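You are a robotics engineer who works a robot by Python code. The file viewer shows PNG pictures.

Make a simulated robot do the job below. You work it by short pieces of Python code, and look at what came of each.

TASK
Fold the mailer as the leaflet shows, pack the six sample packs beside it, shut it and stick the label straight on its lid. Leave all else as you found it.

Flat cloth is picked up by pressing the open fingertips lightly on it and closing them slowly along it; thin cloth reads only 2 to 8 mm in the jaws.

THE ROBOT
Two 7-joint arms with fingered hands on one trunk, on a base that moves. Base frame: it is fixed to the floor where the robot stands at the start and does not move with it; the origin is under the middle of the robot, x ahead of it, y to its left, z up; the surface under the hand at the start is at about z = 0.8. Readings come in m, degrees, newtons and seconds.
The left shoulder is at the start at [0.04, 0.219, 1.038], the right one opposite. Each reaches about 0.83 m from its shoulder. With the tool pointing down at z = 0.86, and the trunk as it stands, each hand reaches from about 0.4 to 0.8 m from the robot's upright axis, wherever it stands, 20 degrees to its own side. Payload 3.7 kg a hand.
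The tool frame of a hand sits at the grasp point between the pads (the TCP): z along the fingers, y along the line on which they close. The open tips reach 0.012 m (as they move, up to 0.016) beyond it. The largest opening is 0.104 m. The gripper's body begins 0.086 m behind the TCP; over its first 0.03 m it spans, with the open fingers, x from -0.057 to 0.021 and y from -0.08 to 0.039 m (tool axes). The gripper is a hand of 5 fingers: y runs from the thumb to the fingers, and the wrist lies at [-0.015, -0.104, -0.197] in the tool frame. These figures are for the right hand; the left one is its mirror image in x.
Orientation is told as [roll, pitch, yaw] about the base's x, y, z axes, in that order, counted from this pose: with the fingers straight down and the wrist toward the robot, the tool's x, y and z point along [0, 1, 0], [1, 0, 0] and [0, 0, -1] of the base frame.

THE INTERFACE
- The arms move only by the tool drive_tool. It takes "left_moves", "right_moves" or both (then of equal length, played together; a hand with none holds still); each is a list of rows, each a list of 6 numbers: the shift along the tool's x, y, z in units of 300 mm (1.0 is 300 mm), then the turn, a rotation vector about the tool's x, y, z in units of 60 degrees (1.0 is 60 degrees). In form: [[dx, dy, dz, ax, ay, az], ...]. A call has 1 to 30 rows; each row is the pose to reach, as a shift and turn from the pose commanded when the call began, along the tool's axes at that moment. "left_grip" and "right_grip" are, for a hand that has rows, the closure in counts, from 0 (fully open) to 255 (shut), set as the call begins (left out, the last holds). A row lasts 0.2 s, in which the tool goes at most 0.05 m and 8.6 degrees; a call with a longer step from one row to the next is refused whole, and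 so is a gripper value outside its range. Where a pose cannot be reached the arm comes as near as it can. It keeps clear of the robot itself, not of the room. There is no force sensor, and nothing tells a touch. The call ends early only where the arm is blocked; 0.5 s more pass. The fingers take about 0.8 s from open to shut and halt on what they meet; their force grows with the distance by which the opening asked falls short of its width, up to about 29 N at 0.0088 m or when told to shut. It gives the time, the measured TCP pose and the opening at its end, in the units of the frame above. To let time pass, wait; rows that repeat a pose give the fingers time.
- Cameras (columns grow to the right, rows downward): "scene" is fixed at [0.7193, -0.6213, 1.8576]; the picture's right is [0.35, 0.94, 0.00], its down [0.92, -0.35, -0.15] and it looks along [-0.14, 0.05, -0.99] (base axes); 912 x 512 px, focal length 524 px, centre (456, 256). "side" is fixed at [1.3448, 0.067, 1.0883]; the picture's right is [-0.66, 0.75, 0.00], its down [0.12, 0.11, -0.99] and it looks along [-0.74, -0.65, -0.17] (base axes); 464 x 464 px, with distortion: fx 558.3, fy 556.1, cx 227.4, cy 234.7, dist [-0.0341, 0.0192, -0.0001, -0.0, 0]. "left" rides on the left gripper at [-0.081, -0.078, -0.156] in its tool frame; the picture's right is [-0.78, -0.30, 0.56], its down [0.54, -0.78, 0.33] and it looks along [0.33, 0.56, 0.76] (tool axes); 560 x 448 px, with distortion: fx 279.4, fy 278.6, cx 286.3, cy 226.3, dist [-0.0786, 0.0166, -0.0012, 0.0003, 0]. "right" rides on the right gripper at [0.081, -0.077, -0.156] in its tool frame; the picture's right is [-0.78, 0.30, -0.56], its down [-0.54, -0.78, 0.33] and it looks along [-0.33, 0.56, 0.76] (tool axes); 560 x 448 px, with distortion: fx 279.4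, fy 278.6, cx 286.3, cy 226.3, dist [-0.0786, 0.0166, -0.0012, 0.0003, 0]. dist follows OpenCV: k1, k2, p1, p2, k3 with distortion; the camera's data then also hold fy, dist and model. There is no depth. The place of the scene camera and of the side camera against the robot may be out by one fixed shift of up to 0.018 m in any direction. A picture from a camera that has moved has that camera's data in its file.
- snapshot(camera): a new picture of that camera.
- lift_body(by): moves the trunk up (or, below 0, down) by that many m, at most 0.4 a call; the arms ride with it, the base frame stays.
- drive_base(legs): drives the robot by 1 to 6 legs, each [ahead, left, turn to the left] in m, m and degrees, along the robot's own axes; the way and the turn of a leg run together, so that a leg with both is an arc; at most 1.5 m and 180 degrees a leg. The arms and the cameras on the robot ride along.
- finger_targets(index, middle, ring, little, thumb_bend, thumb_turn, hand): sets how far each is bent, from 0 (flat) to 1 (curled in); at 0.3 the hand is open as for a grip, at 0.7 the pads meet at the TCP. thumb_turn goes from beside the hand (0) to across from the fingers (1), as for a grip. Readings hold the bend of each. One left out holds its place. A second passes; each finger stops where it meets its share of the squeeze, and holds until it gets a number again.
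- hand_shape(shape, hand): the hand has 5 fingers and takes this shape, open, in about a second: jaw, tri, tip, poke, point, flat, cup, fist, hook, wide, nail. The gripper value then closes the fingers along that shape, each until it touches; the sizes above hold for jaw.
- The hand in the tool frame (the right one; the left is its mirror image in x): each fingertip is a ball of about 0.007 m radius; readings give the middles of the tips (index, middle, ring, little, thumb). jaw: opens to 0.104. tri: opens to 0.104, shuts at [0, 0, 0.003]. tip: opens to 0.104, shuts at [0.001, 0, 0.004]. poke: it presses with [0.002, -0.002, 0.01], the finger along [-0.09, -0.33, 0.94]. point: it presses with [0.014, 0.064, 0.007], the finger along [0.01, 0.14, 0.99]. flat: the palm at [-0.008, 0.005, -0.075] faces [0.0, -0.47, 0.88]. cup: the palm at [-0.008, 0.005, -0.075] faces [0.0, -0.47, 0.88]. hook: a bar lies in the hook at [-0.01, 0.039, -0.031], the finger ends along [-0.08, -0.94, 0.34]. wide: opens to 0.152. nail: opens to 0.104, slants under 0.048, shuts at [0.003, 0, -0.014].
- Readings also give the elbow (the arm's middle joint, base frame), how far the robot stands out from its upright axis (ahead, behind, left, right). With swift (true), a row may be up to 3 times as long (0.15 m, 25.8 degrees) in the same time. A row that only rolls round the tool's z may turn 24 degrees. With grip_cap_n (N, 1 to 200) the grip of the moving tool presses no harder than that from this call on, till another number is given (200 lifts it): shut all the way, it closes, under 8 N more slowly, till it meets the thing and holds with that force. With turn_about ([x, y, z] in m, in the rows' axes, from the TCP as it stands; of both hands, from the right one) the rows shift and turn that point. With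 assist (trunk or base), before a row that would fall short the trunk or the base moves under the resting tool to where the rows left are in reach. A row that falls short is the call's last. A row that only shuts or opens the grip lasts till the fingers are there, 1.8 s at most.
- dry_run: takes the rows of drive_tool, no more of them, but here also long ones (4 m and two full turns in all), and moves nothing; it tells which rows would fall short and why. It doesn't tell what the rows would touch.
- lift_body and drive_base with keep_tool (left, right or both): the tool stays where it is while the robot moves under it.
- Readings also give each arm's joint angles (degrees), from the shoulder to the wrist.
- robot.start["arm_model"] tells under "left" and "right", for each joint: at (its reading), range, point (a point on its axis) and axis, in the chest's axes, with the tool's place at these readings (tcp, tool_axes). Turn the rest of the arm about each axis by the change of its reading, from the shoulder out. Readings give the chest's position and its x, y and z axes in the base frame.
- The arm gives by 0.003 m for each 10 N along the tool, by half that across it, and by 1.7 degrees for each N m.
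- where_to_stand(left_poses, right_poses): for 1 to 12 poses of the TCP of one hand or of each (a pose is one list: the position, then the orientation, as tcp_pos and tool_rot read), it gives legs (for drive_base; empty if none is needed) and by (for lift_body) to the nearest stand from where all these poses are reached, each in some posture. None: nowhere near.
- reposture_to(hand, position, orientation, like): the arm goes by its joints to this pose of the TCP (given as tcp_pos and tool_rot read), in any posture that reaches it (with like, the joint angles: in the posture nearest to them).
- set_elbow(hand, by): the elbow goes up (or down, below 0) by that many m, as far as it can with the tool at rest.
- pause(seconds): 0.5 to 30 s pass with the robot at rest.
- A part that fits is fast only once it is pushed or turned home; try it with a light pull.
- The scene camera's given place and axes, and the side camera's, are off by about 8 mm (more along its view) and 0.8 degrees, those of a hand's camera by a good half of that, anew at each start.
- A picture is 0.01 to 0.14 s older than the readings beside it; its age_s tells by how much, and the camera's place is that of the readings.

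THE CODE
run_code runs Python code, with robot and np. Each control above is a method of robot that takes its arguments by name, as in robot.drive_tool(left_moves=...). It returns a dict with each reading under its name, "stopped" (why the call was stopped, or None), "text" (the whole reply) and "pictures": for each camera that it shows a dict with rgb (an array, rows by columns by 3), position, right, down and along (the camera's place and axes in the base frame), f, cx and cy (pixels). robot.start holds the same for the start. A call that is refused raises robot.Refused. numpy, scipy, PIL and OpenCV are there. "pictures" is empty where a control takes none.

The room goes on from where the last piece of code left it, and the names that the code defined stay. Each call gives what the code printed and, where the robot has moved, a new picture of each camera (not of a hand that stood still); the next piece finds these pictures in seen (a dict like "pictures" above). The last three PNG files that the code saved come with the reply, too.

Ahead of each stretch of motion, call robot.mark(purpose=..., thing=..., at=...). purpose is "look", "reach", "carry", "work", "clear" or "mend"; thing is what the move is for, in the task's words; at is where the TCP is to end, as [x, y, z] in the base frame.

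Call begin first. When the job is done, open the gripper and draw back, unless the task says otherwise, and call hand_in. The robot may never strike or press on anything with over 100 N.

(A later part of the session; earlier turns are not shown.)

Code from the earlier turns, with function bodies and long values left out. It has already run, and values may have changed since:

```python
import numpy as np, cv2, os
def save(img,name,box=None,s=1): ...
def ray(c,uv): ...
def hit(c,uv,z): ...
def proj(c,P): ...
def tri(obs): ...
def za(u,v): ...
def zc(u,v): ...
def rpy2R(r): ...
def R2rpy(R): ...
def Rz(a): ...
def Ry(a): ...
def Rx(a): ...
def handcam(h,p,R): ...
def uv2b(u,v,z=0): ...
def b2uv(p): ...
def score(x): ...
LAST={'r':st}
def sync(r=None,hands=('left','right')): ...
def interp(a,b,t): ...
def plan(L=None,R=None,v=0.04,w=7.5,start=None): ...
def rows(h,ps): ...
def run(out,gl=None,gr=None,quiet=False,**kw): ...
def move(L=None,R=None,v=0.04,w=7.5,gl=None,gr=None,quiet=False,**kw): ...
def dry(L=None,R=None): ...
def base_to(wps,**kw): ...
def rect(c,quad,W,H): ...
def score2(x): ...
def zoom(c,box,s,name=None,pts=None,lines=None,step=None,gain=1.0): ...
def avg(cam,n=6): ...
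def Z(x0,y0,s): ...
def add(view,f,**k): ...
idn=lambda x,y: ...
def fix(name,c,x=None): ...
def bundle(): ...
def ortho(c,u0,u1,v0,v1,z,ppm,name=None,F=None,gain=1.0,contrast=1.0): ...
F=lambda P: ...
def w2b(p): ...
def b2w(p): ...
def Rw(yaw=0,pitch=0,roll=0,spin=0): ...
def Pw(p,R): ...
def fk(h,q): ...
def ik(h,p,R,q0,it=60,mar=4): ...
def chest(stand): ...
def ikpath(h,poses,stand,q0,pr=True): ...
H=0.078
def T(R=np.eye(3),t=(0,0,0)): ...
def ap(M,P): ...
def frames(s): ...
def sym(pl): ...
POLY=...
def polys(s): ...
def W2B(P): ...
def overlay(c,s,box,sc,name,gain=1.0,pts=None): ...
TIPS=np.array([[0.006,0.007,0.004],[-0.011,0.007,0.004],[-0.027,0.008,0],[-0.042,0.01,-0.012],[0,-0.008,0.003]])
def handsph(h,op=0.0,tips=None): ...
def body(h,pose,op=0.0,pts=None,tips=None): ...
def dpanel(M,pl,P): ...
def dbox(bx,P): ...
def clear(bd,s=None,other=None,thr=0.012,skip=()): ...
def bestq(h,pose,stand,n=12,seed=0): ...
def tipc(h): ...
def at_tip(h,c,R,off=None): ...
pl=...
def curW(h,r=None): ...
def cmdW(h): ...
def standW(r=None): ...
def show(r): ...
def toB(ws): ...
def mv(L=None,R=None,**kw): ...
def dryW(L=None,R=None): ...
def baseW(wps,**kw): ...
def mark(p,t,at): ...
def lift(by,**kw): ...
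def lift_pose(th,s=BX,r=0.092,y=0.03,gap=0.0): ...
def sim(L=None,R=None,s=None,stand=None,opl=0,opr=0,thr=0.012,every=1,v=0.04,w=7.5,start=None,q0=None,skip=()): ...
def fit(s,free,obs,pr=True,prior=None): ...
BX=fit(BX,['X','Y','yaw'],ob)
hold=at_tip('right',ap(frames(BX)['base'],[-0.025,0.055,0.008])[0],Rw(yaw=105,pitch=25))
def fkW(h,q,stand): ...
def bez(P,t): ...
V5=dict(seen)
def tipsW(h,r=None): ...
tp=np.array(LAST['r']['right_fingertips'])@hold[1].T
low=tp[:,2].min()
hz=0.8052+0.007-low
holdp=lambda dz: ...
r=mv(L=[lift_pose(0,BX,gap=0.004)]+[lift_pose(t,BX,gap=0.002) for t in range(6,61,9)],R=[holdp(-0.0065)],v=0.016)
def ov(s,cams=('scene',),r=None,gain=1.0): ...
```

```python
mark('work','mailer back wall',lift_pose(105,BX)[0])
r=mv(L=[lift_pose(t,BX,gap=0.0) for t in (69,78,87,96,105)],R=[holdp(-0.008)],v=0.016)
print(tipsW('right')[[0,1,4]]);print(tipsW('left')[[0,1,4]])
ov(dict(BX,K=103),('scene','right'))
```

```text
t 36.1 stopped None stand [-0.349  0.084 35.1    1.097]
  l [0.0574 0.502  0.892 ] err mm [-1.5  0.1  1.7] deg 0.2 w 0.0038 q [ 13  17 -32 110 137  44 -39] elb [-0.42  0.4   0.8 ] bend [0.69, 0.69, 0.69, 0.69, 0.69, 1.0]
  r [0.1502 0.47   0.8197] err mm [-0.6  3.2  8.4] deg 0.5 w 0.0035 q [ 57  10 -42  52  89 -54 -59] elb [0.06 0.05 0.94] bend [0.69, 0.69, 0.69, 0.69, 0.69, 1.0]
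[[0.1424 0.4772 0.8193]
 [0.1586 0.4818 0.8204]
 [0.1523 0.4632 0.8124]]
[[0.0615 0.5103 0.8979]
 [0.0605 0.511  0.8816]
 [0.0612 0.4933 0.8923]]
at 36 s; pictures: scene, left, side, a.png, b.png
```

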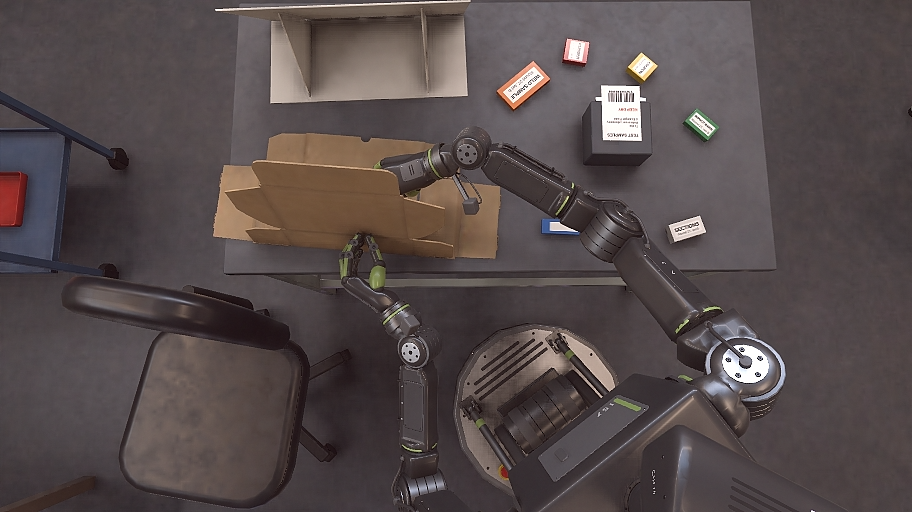

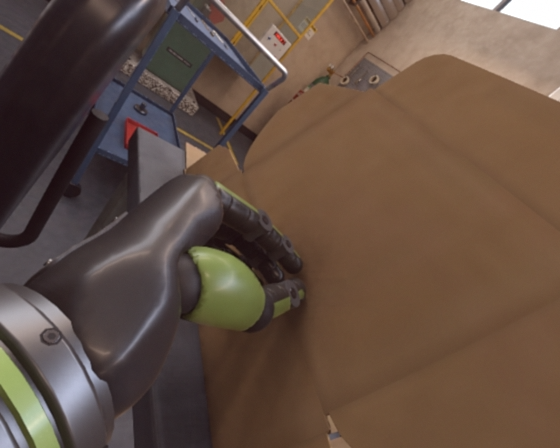

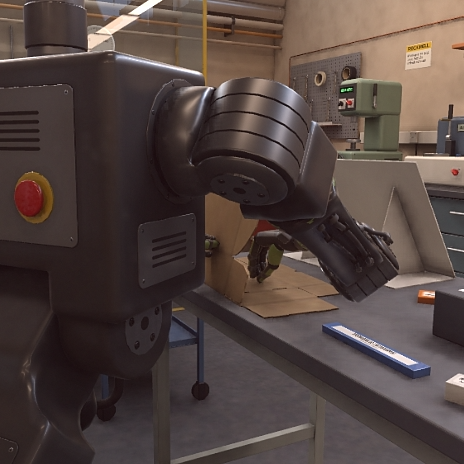

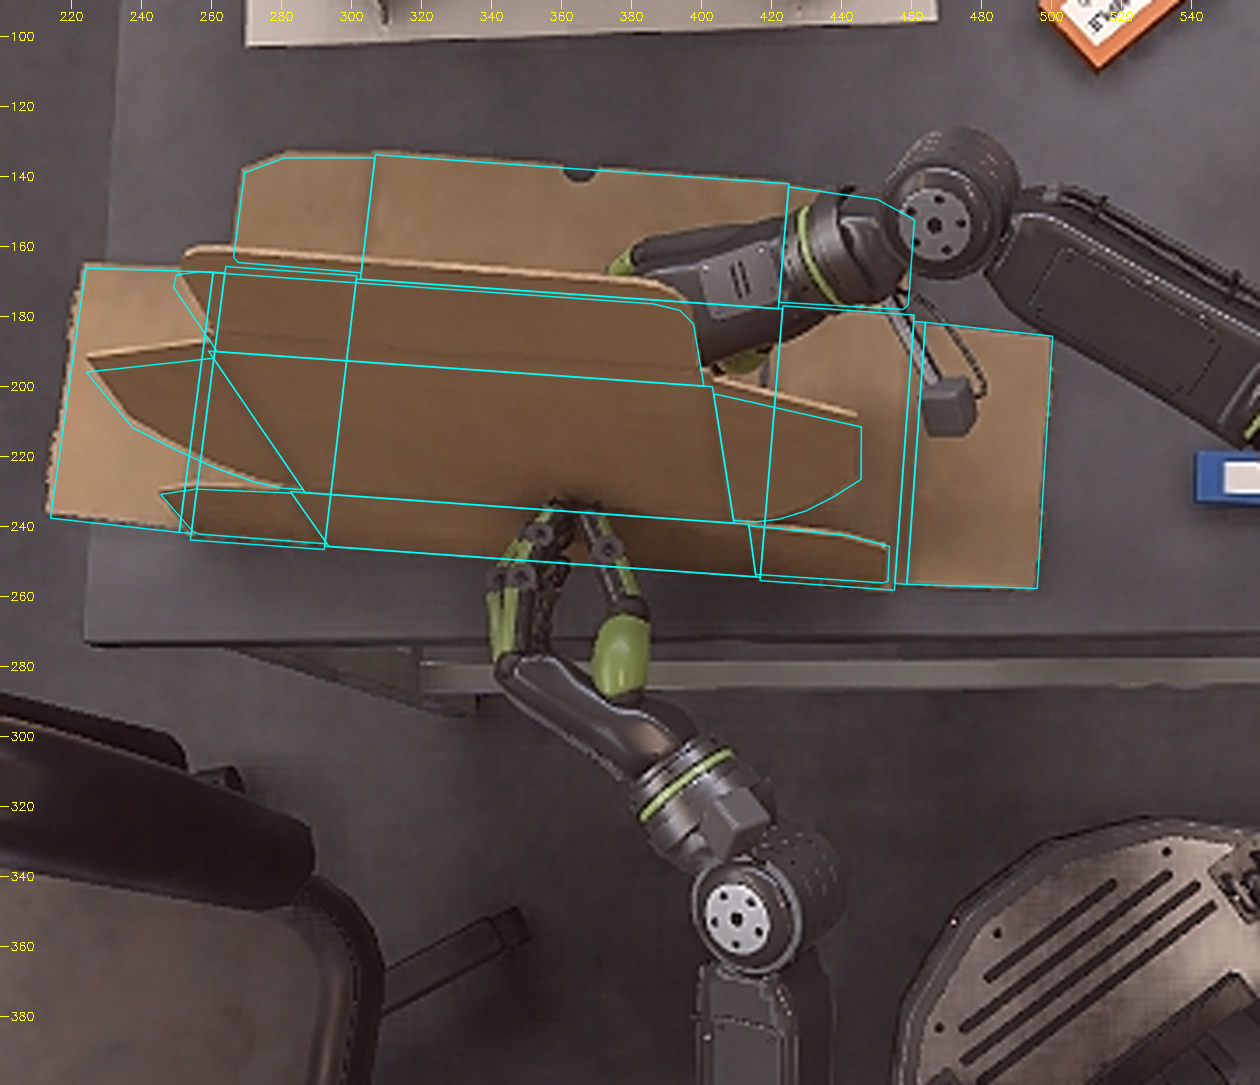

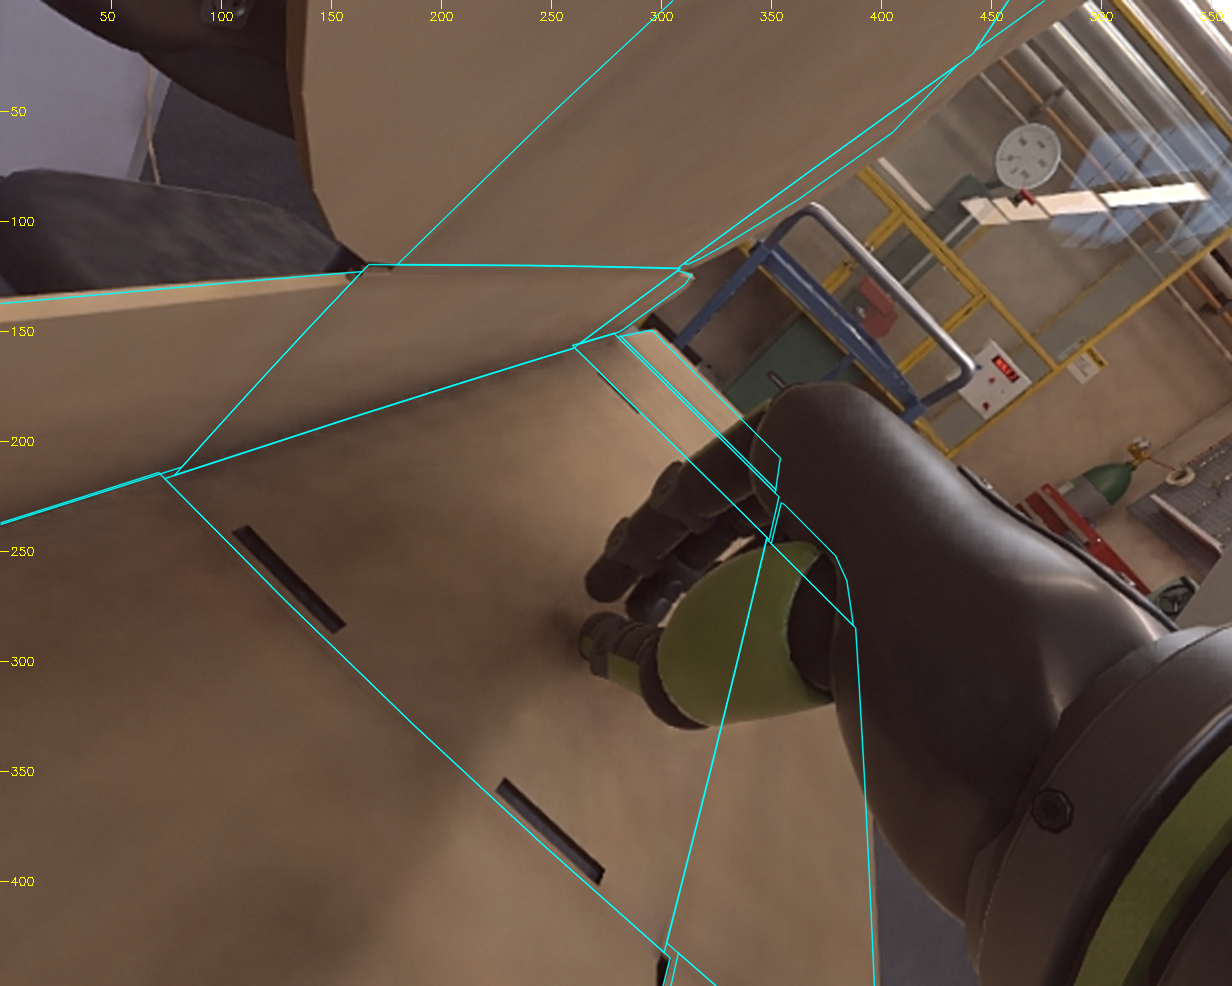

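```python
zs=Z(200,90,3.5)
sc=lambda r=None:fix('scene',(r or LAST['r'])['pictures']['scene'])
t=fit(dict(BX,K=103),['K','lid'],[(sc(),'dR',(.069,.129),zs(87,357)),(sc(),'dL',(.069,-.129),zs(858,414)),(sc(),'eKL',(.077,-.061),zs(888,546)),(sc(),'tuck',[(.073,.097),(.073,-.097)],zs(400,258))])
pl=lift_pose(105,BX)
mark('clear','mailer back wall',pl[0]+[-0.06,0,0])
r=mv(L=[(pl[0]+[-0.06,0,-0.002],pl[1])],v=0.02)
ov(dict(BX,K=85),('scene','right'))
```

```text
Traceback (most recent call last):
  File "code24", line 4, in <module>
    t=fit(dict(BX,K=103),['K','lid'],[(sc(),'dR',(.069,.129),zs(87,357)),(sc(),'dL',(.069,-.129),zs(858,414)),(sc(),'eKL',(.077,-.061),zs(888,546)),(sc(),'tuck',[(.073,.097),(.073,-.097)],zs(400,258))])
                                       ~~^^
  File "code24", line 3, in <lambda>
    sc=lambda r=None:fix('scene',(r or LAST['r'])['pictures']['scene'])
                                 ~~~~~~~~~~~~~~~~~~~~~~~~~~~~^^^^^^^^^
KeyError: 'scene'
at 36 s; pictures: none, as the robot has not moved
```

```python
def cam(k): return fix(k,robot.snapshot(camera=k)['pictures'][k])
CUR={}
def ov(s,cams=('scene',),gain=1.0,new=True):
    for k,n in zip(cams,'abc'):
        if new or k not in CUR: CUR[k]=cam(k)
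        c=CUR[k]
        if k=='scene': overlay(c,s,(200,90,560,400),3.5,n+'.png',gain)
        elif k=='side': overlay(c,s,(100,120,400,340),4,n+'.png',gain)
        else: overlay(c,s,(0,0,560,448),2.2,n+'.png',gain)
c=cam('scene')
t=fit(dict(BX,K=103),['K','lid'],[(c,'dR',(.069,.129),zs(87,357)),(c,'dL',(.069,-.129),zs(858,414)),(c,'eKL',(.077,-.061),zs(888,546)),(c,'tuck',[(.073,.097),(.073,-.097)],zs(400,258))])
pl=lift_pose(105,BX)
mark('clear','mailer back wall',pl[0]+[-0.06,0,0])
r=mv(L=[(pl[0]+[-0.06,0,-0.002],pl[1])],v=0.02)
ov(dict(BX,K=85),('scene','right'))
```

```text
{'K': 102.7, 'lid': 3.7} res [0.8 1.2 0.3 0.1]
t 37.8 stopped None stand [-0.349  0.084 35.1    1.097]
  l [-0.0012  0.5012  0.8905] err mm [-0.1 -0.7  2.2] deg 0.3 w 0.0019 q [  4  24 -29 120 137  44 -37] elb [-0.49  0.4   0.81] bend [0.69, 0.69, 0.69, 0.69, 0.69, 1.0]
  r [0.1502 0.4699 0.8192] err mm [-0.6  3.1  7.9] deg 0.5 w 0.0046 q [ 57  10 -42  52  89 -54 -59] elb [0.06 0.05 0.94] bend [0.69, 0.69, 0.69, 0.69, 0.67, 1.0]
at 38 s; pictures: scene, left, side, a.png, b.png
```

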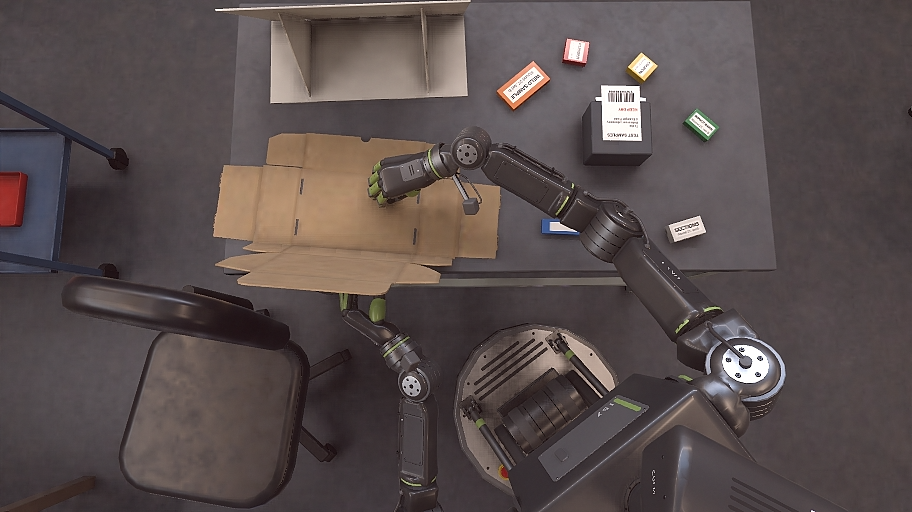

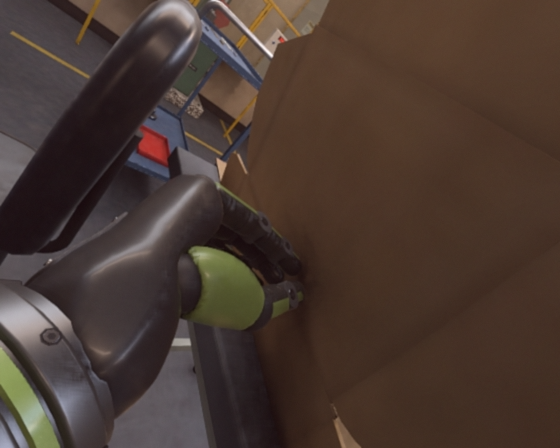

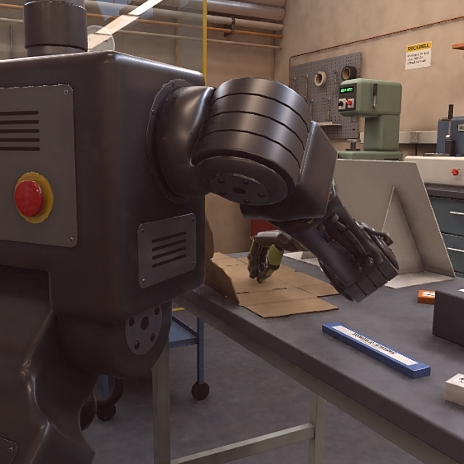

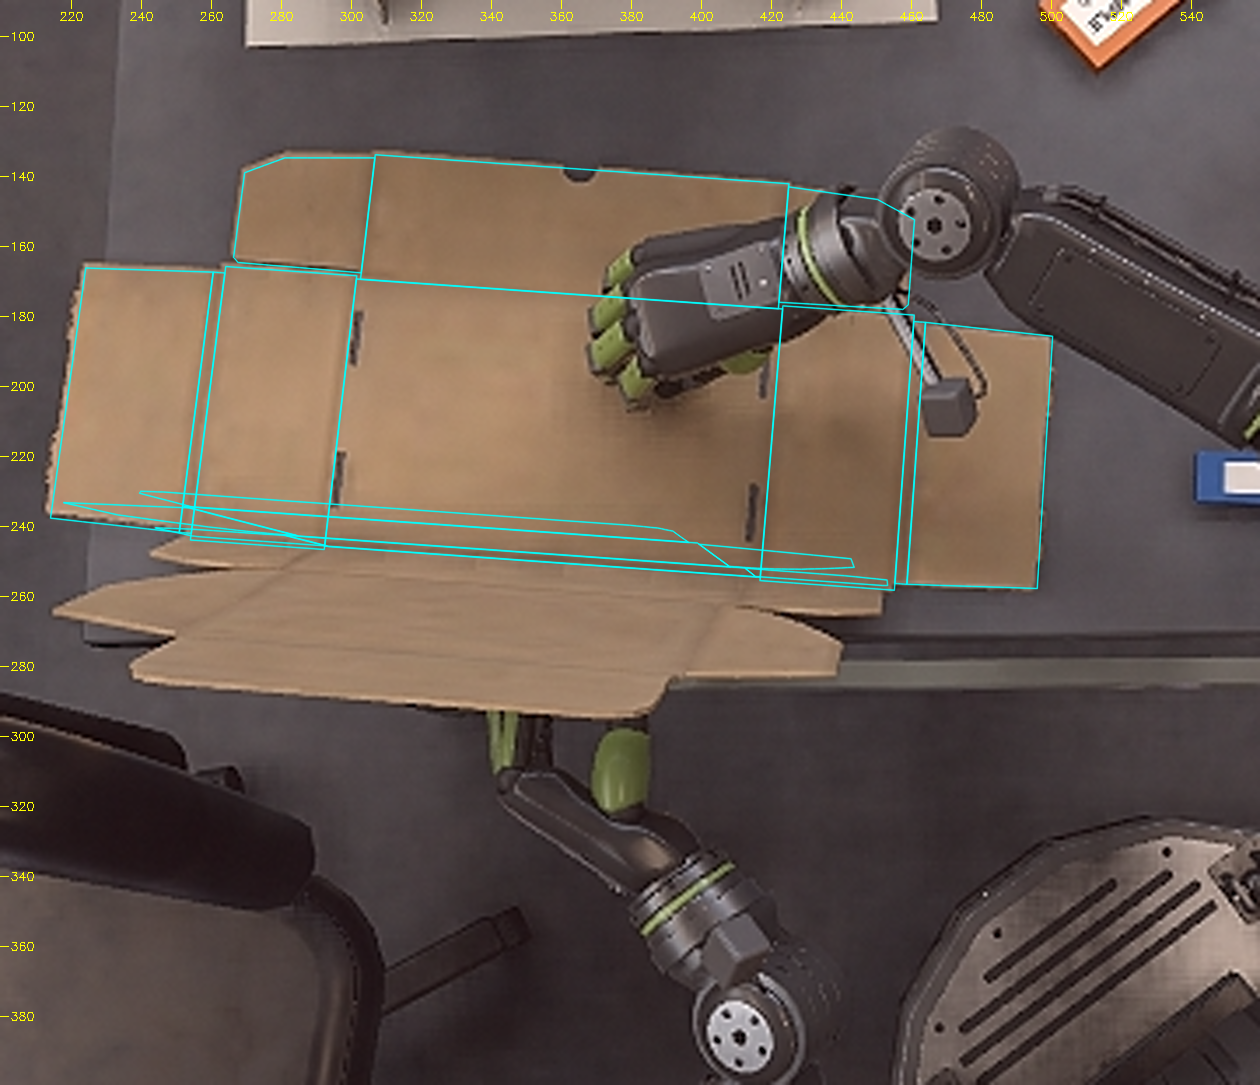

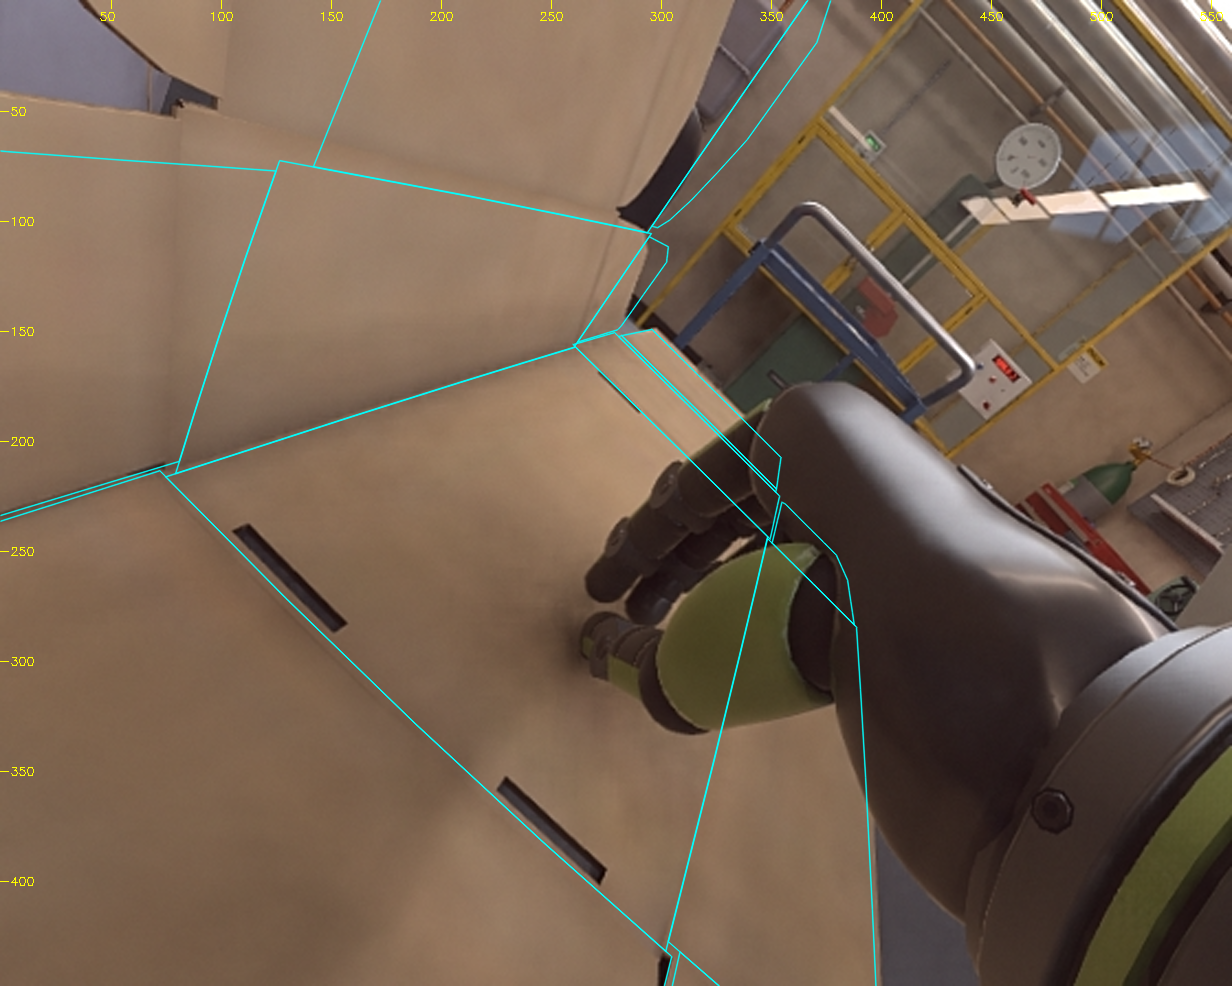

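```python
c=CUR['scene']
t=fit(dict(BX,K=70),['K','lid'],[(c,'dR',(.069,.129),zs(52,612)),(c,'dL',(.069,-.129),zs(837,675)),(c,'eKL',(.077,-.061),zs(881,614)),(c,'tuck',[(.073,.097),(.073,-.097)],zs(400,704))])
print(tipsW('left')[0],dpanel(frames(t)['lid'],POLY['lid'],tipsW('left')))
mark('clear','mailer back wall',pl[0]+[-0.11,0,-0.03])
r=mv(L=[(pl[0]+[-0.11,0,-0.03],pl[1])],v=0.02)
ov(dict(BX,K=60),('scene','right'))
```

```text
{'K': 67.9, 'lid': 2.9} res [2.7 1.6 1.1 0.4]
[0.003  0.5089 0.897 ] [0.0077 0.0145 0.0252 0.045  0.0096]
t 38.9 stopped None stand [-0.35   0.084 35.1    1.099]
  l [-0.0535  0.4999  0.8616] err mm [-2.4 -2.1  1.3] deg 0.2 w 0.0016 q [ -8  27 -24 123 130  38 -30] elb [-0.54  0.38  0.81] bend [0.69, 0.69, 0.69, 0.69, 0.7, 1.0]
  r [0.1501 0.4697 0.8195] err mm [-0.6  2.8  8.2] deg 0.5 w 0.003 q [ 57  10 -42  52  89 -54 -59] elb [0.06 0.05 0.94] bend [0.69, 0.69, 0.69, 0.69, 0.69, 1.0]
at 39 s; pictures: scene, left, side, a.png, b.png
```

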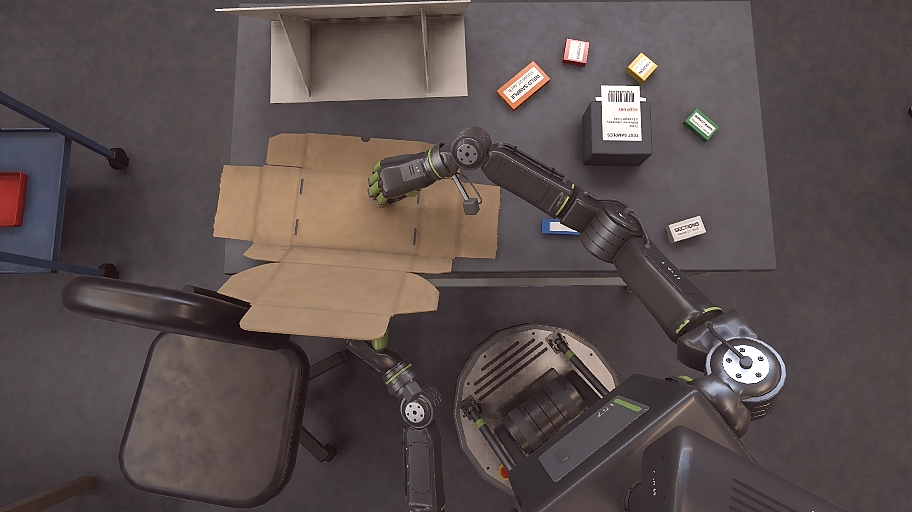

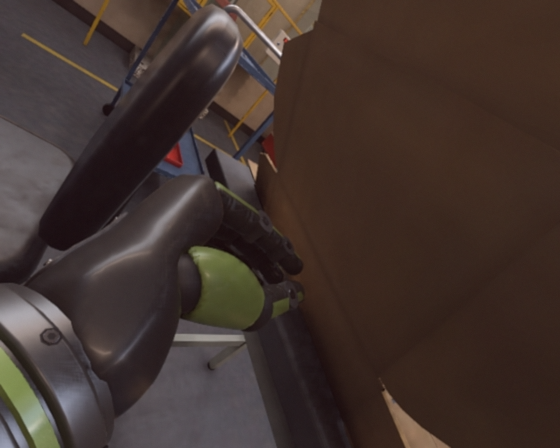

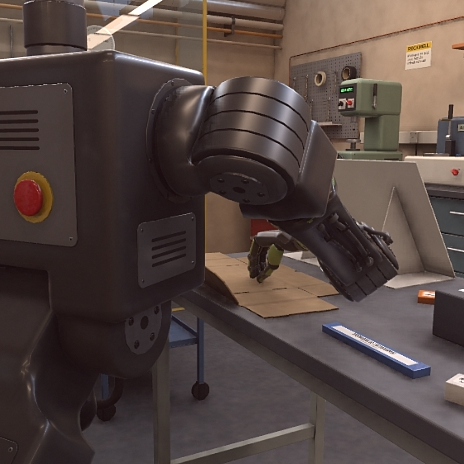

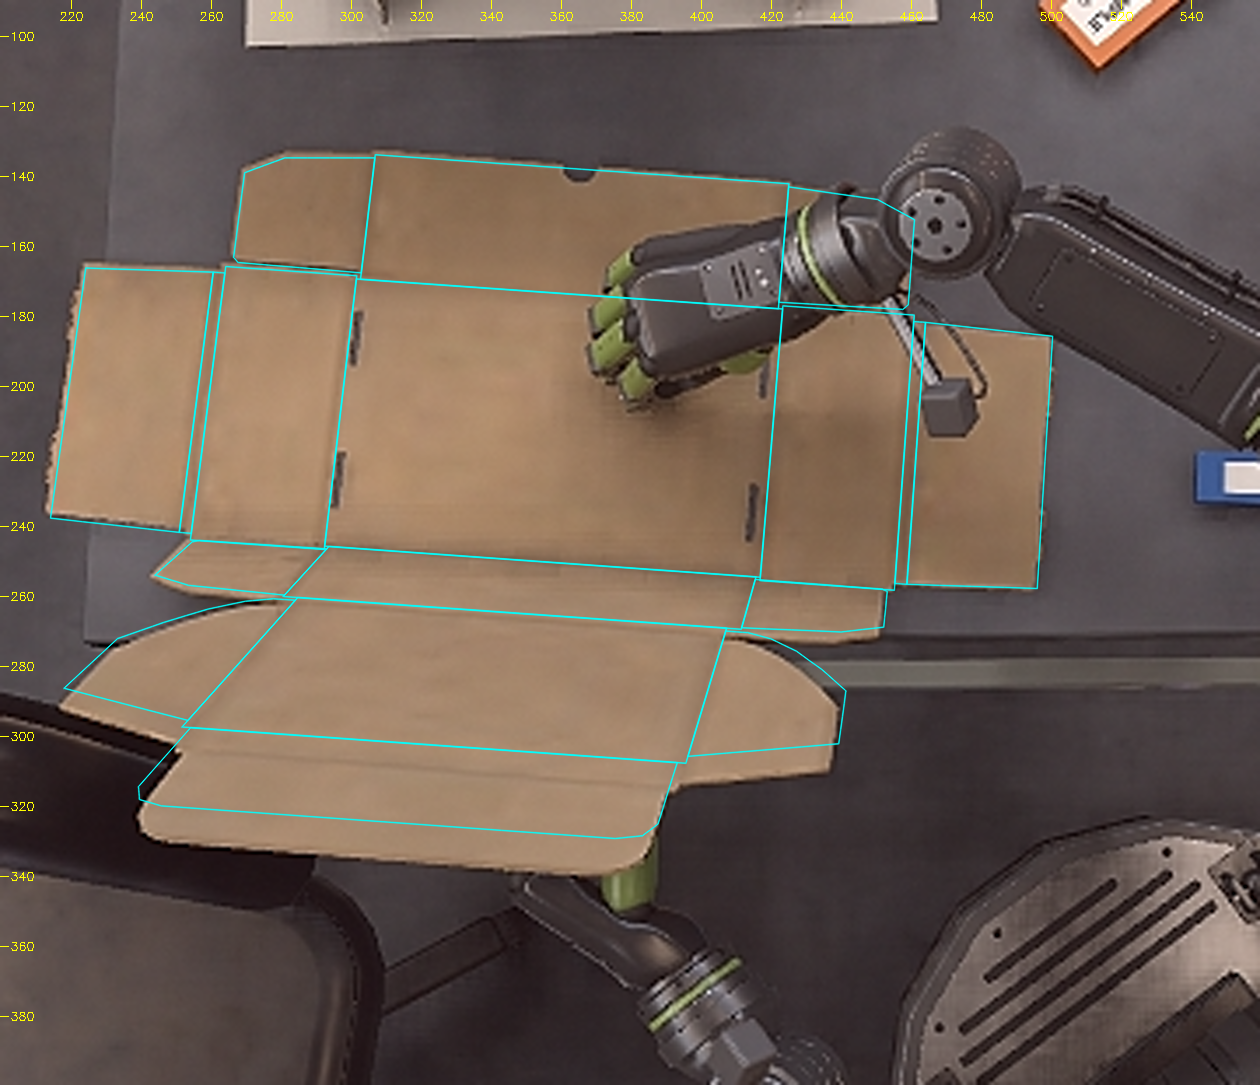

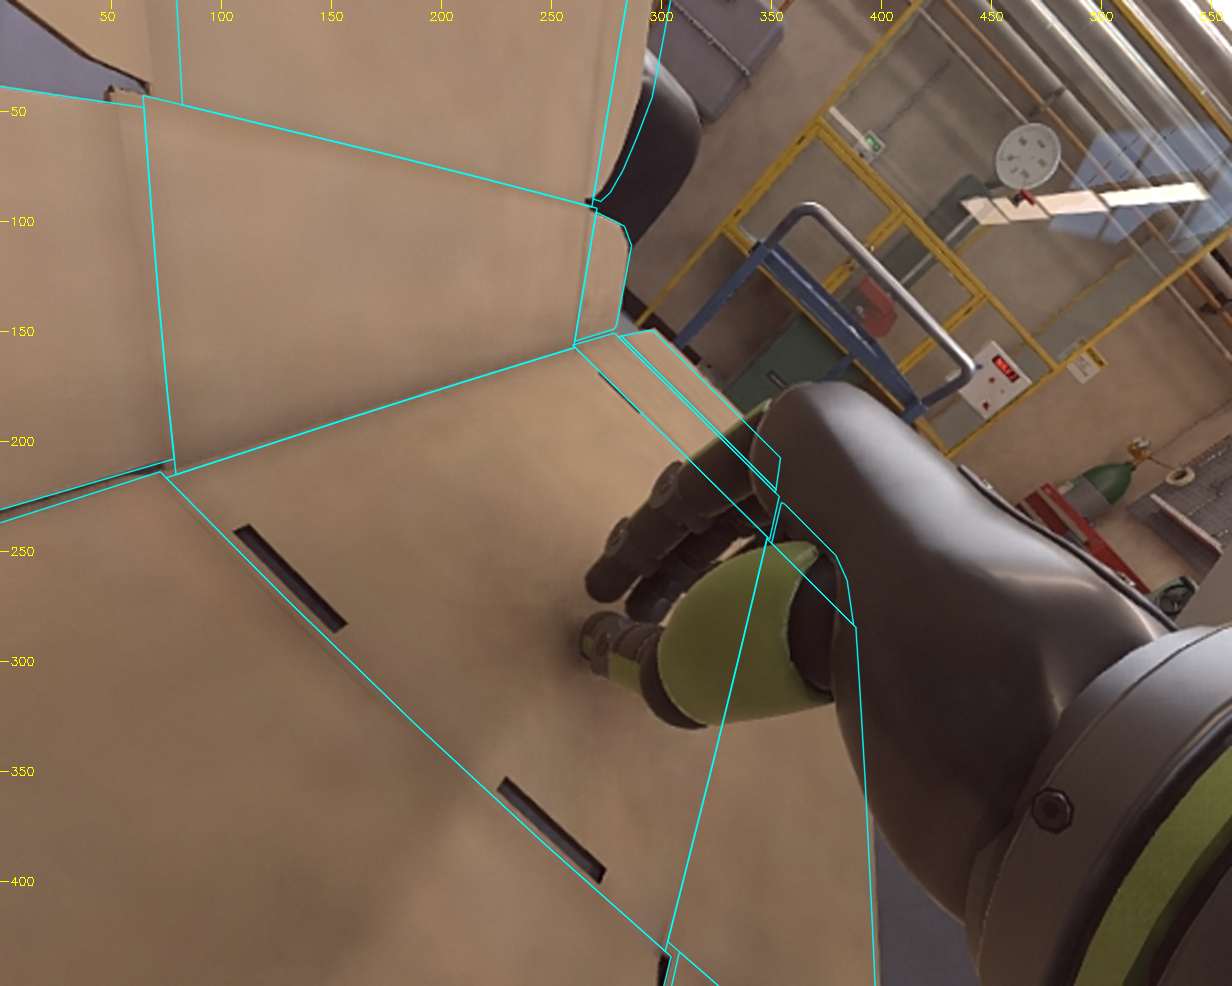

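```python
c=CUR['scene']
BX=fit(dict(BX,K=57),['X','Y','yaw','K','lid'],[(c,'dR',(.069,.129),zs(59,707)),(c,'dL',(.069,-.129),zs(830,772)),(c,'tuck',[(.073,.097),(.073,-.097)],zs(400,861)),(c,'K',(H,.125),Z(0,0,1)(418-5,271)),(c,'iR',(.076,-.076),zs(84,264)),(c,'iR',(.076,.076),zs(49,513)),(c,'iL',(.076,.076),zs(1048,335)),(c,'iL',(.076,-.076),zs(1034,586))])
def push_pose(th,s,r=0.078,y=0.075,gap=0.0):
    M=frames(dict(s,K=th))['K'];c=ap(M,[r,y,-0.009-gap])[0]
    return at_tip('left',c,Rw(yaw=0,pitch=130-0.5*max(th,0),spin=-85),[-0.006,0.004,0.004])
stand=standW()
for a_,b_,yaw,pit in [(-0.045,0.085,100,25),(-0.045,0.085,100,38),(-0.05,0.09,110,38),(-0.05,0.09,90,38),(-0.055,0.1,100,40)]:
    hp=at_tip('right',ap(frames(BX)['base'],[a_,b_,0.008])[0],Rw(yaw=yaw,pitch=pit),TIPS[4])
    (qr,e,pr),=ikpath('right',[hp],stand,LAST['r']['right_joint angles']);br=body('right',hp,0,pr)
    for th in(125,130,135,140,145): print('   ',th,clear(br,dict(BX,K=th),None,0.008,('base',)))
sim([push_pose(t,BX) for t in range(50,146,12)],None,lambda f:dict(BX,K=50+f*90),every=2,thr=0.004)
```

```text
{'X': 0.1333, 'Y': 0.5311, 'yaw': 174.7, 'K': 56.3, 'lid': -0.3} res [1.  1.4 0.2 2.9 0.4 0.5 0.6 0.5]
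[0.169 0.448 0.819] err 0.000 [ 55  14 -42  57  87 -52 -54] elb [0.06 0.03 0.93] wr [0.21 0.28 0.95]
    125 table/tip:3
    130 table/tip:3
    135 table/tip:3 lid/palm:2 dL/wrist:-5
    140 table/tip:3 lid/palm:-12 dL/wrist:-21
    145 table/tip:3 lid/palm:-17 dL/wrist:-29
[0.17  0.447 0.82 ] err 0.000 [ 47  13 -33  57  97 -50 -69] elb [0.04 0.02 0.9 ] wr [0.22 0.25 0.91]
    125 table/tip:3
    130 table/tip:3
    135 table/tip:3
    140 table/tip:3 lid/fing:-3 dL/palm:-3
    145 table/tip:3 lid/palm:-10 dL/palm:-17
[0.173 0.441 0.82 ] err 0.000 [ 55   9 -31  40 104 -64 -83] elb [0.05 0.05 0.93] wr [0.26 0.25 0.91]
    125 table/tip:3
    130 table/tip:3
    135 table/tip:3
    140 table/tip:3 lid/fing:2 dL/fing:3
    145 table/tip:3 lid/fing:-11 dL/palm:-10
[0.175 0.441 0.82 ] err 0.000 [ 43  17 -36  69  88 -37 -54] elb [ 0.04 -0.01  0.89] wr [0.19 0.24 0.91]
    125 table/tip:3
    130 table/tip:3
    135 table/tip:3
    140 table/tip:3 lid/fing:-3 dL/palm:-4
    145 table/tip:3 lid/fing:-8 dL/palm:-18
[0.178 0.431 0.82 ] err 0.000 [ 46  14 -30  58 100 -51 -73] elb [0.04 0.01 0.9 ] wr [0.23 0.23 0.9 ]
    125 table/tip:3
    130 table/tip:3
    135 table/tip:3
    140 table/tip:3 lid/fing:5 dL/fing:4
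    145 table/tip:3 lid/fing:-5 dL/fing:-10
0 l [-0.038  0.49   0.857] [-11  16 -20 116 113  27 -18] 
2 l [-0.013  0.466  0.852] [ -7  10 -25 103  71  32  26] 
4 l [0.012 0.463 0.871] [ -7  -1 -17 111 113  20 -31] 
6 l [0.043 0.46  0.878] [  5   9 -29 114 135  44 -50] 
8 l [0.073 0.457 0.871] [ 12   4 -30 111 146  56 -67] 
9 l [0.087 0.456 0.864] [ 13  -3 -26 109 148  59 -79] K/tip:0
at 39 s; pictures: none, as the robot has not moved
```

```python
hR=Rw(yaw=103,pitch=38);hc=ap(frames(BX)['base'],[-0.052,0.092,0.0])[0]
h2=lambda dz:at_tip('right',np.r_[hc[:2],0.8128+dz],hR,TIPS[4]+[0,-0.001,0])
p0,R_=cmdW('right')
Rl=[(p0+[0.003,-0.003,0.02],R_),h2(0.008),h2(-0.008)]
Ll=[push_pose(50,BX,gap=0.02,y=0.05),push_pose(54,BX,gap=0.01,y=0.08),push_pose(56,BX,gap=0.005,y=0.08)]
mark('reach','mailer',h2(-0.008)[0])
r=mv(Ll,Rl,v=[0.02,0.02,0.008]);print(tipsW('right')[[0,1,4]])
mark('work','mailer back wall',push_pose(136,BX,y=0.08)[0])
r=mv([push_pose(t,BX,y=0.08) for t in np.linspace(66,136,8)],v=0.016)
print(tipsW('right')[[0,1,4]])
ov(dict(BX,K=136),('scene','right'))
```

```text
t 41.6 stopped None stand [-0.349  0.083 35.1    1.096]
  l [-0.0135  0.4614  0.8551] err mm [-1.2  0.9  0.3] deg 0.3 w 0.0017 q [ -7  12 -26 107  83  32  14] elb [-0.49  0.32  0.79] bend [0.69, 0.69, 0.69, 0.69, 0.7, 1.0]
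  r [0.176  0.4401 0.8182] err mm [0.6 0.2 5.5] deg 0.4 w 0.0019 q [ 49  13 -32  53 100 -54 -74] elb [0.05 0.02 0.9 ] bend [0.69, 0.69, 0.69, 0.69, 0.71, 1.0]
[[0.1685 0.4474 0.8198]
 [0.1848 0.4512 0.821 ]
 [0.1761 0.4375 0.813 ]]
t 43.8 stopped None stand [-0.349  0.083 35.1    1.096]
  l [0.0847 0.4522 0.8654] err mm [-3.7  1.3  3.5] deg 0.4 w 0.0014 q [ 23  11 -41 110 153  70 -63] elb [-0.36  0.4   0.81] bend [0.69, 0.7, 0.7, 0.69, 0.7, 1.0]
  r [0.1757 0.441  0.8195] err mm [0.2 1.2 6.8] deg 0.6 w 0.0036 q [ 49  13 -32  54 100 -54 -74] elb [0.05 0.02 0.91] bend [0.69, 0.69, 0.69, 0.69, 0.69, 1.0]
[[0.1681 0.4483 0.8211]
 [0.1845 0.4521 0.8223]
 [0.1772 0.436  0.8118]]
at 44 s; pictures: scene, right, left, side, a.png, b.png
```

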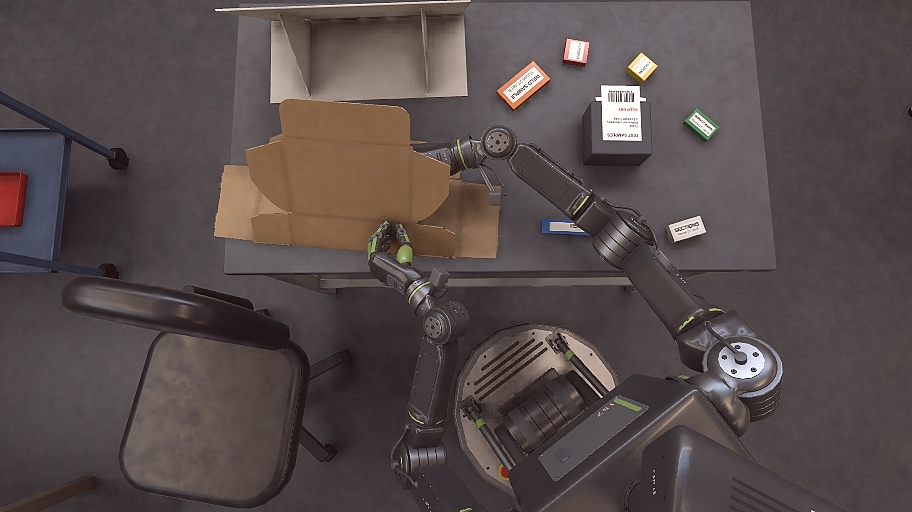

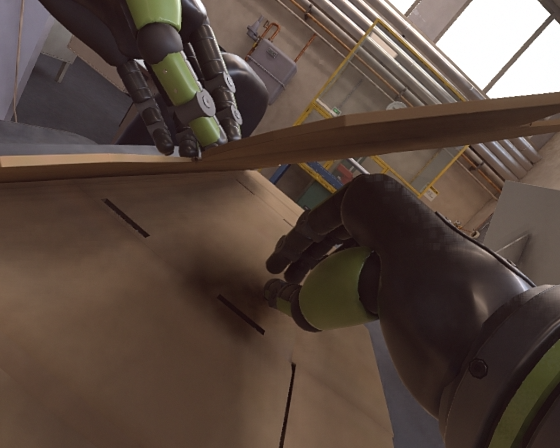

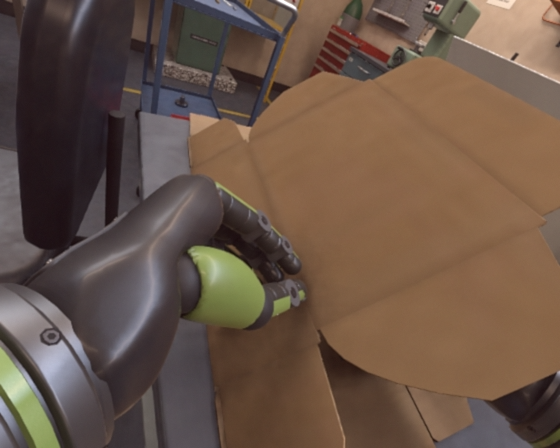

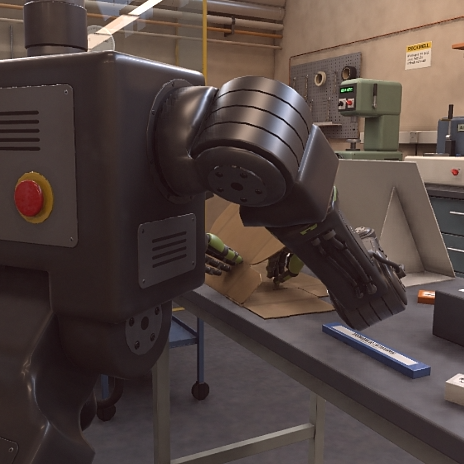

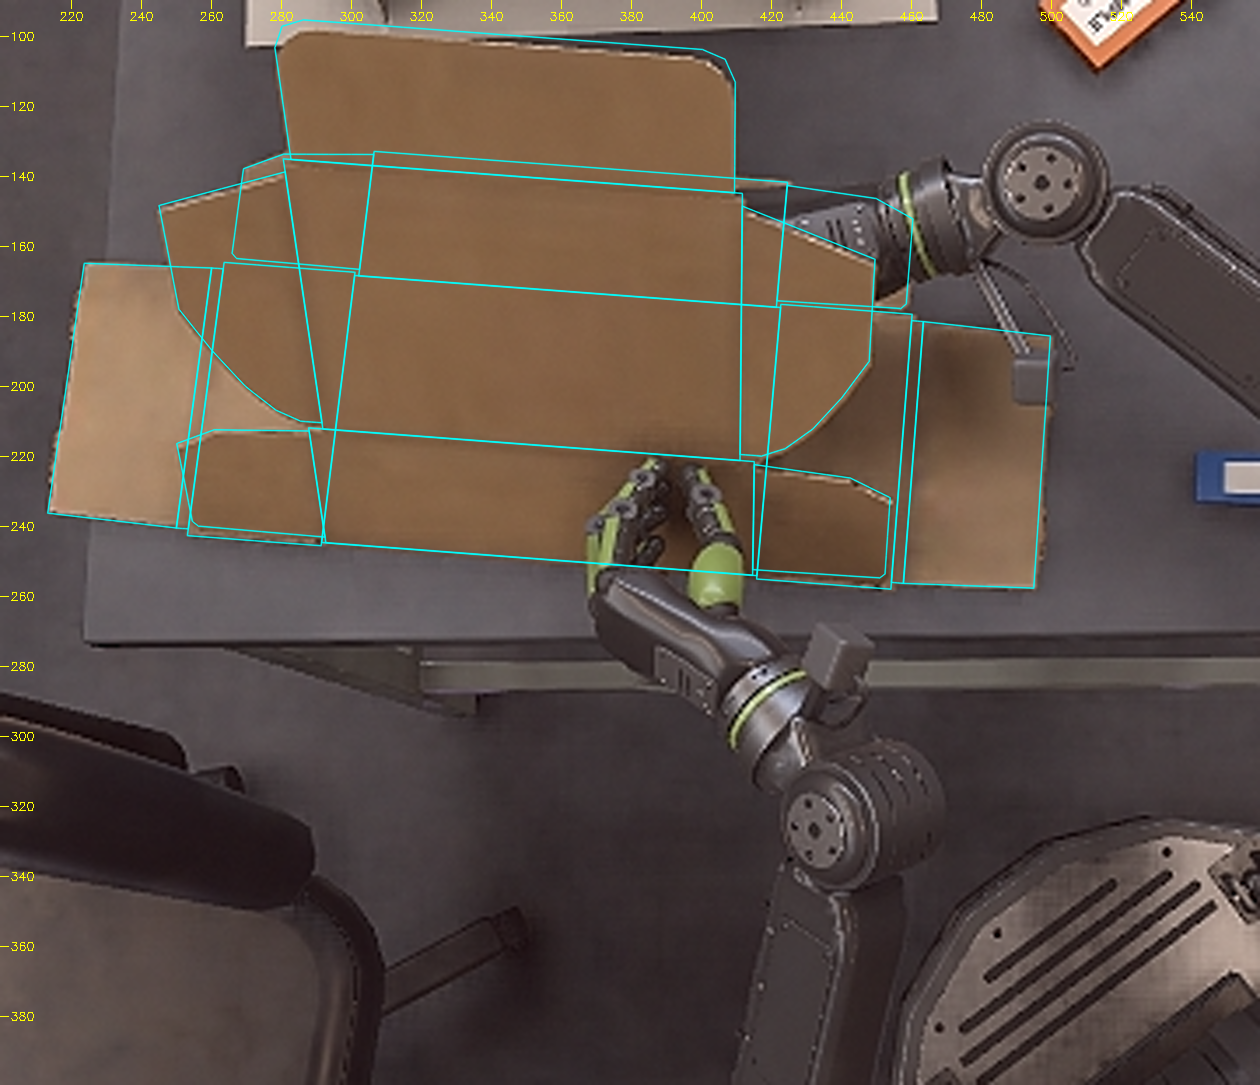

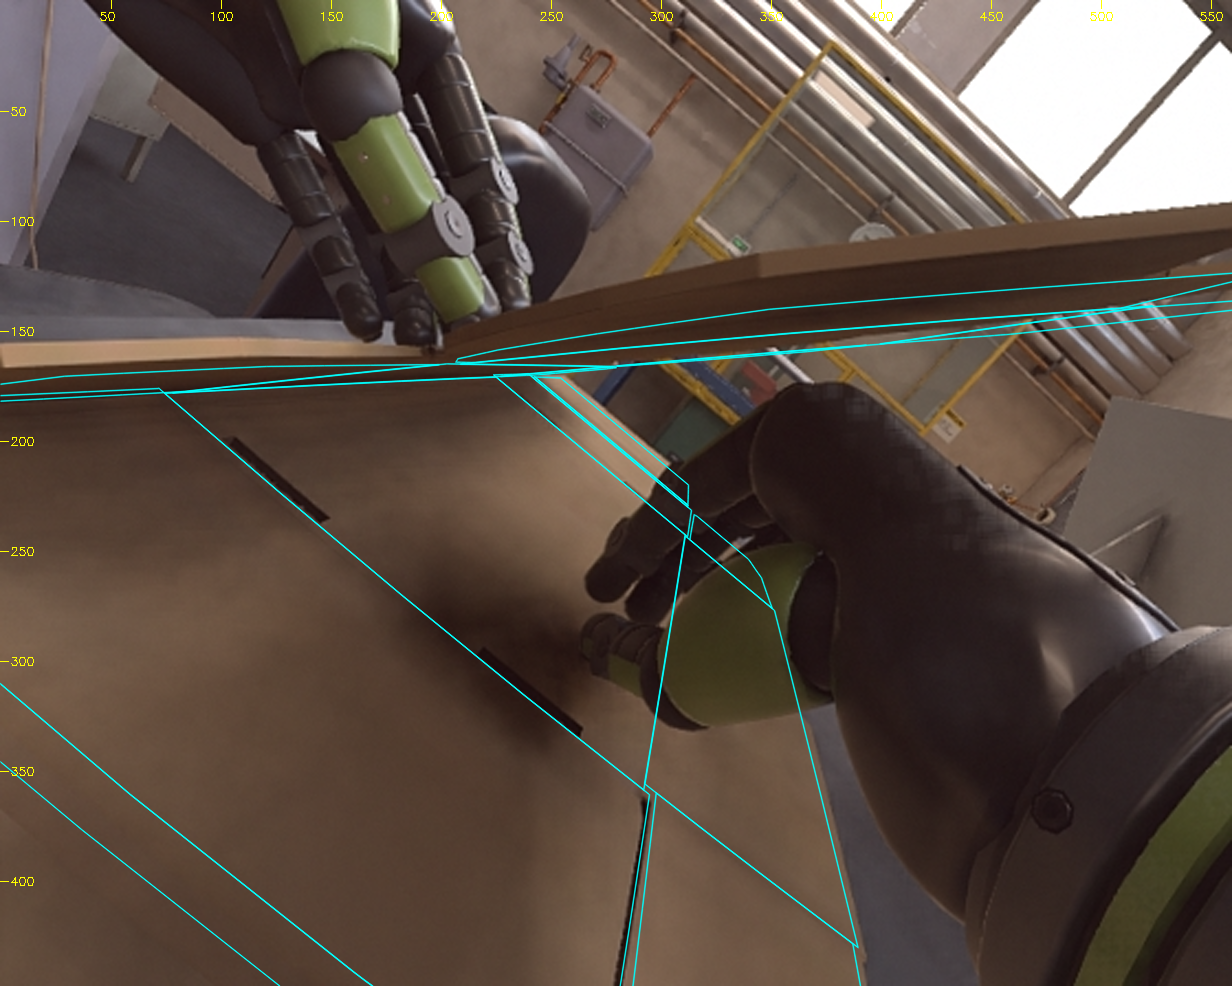

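```python
mark('clear','mailer back wall',push_pose(66,BX,y=0.08,gap=0.005)[0])
r=mv([push_pose(t,BX,y=0.08,gap=0.004) for t in (120,104,88,70)],v=0.024,w=8.5)
ov(dict(BX,K=88),('scene','right'))
```

```text
t 45.6 stopped None stand [-0.349  0.083 35.1    1.096]
  l [0.0006 0.4583 0.8682] err mm [-2.5 -0.7  1. ] deg 0.3 w 0.0027 q [ -2  16 -32 112 107  37 -11] elb [-0.49  0.35  0.79] bend [0.69, 0.7, 0.69, 0.69, 0.69, 1.0]
  r [0.1759 0.441  0.8196] err mm [0.4 1.1 6.9] deg 0.7 w 0.003 q [ 49  13 -32  53 100 -54 -74] elb [0.05 0.02 0.91] bend [0.69, 0.69, 0.69, 0.69, 0.69, 1.0]
at 46 s; pictures: scene, left, side, a.png, b.png
```

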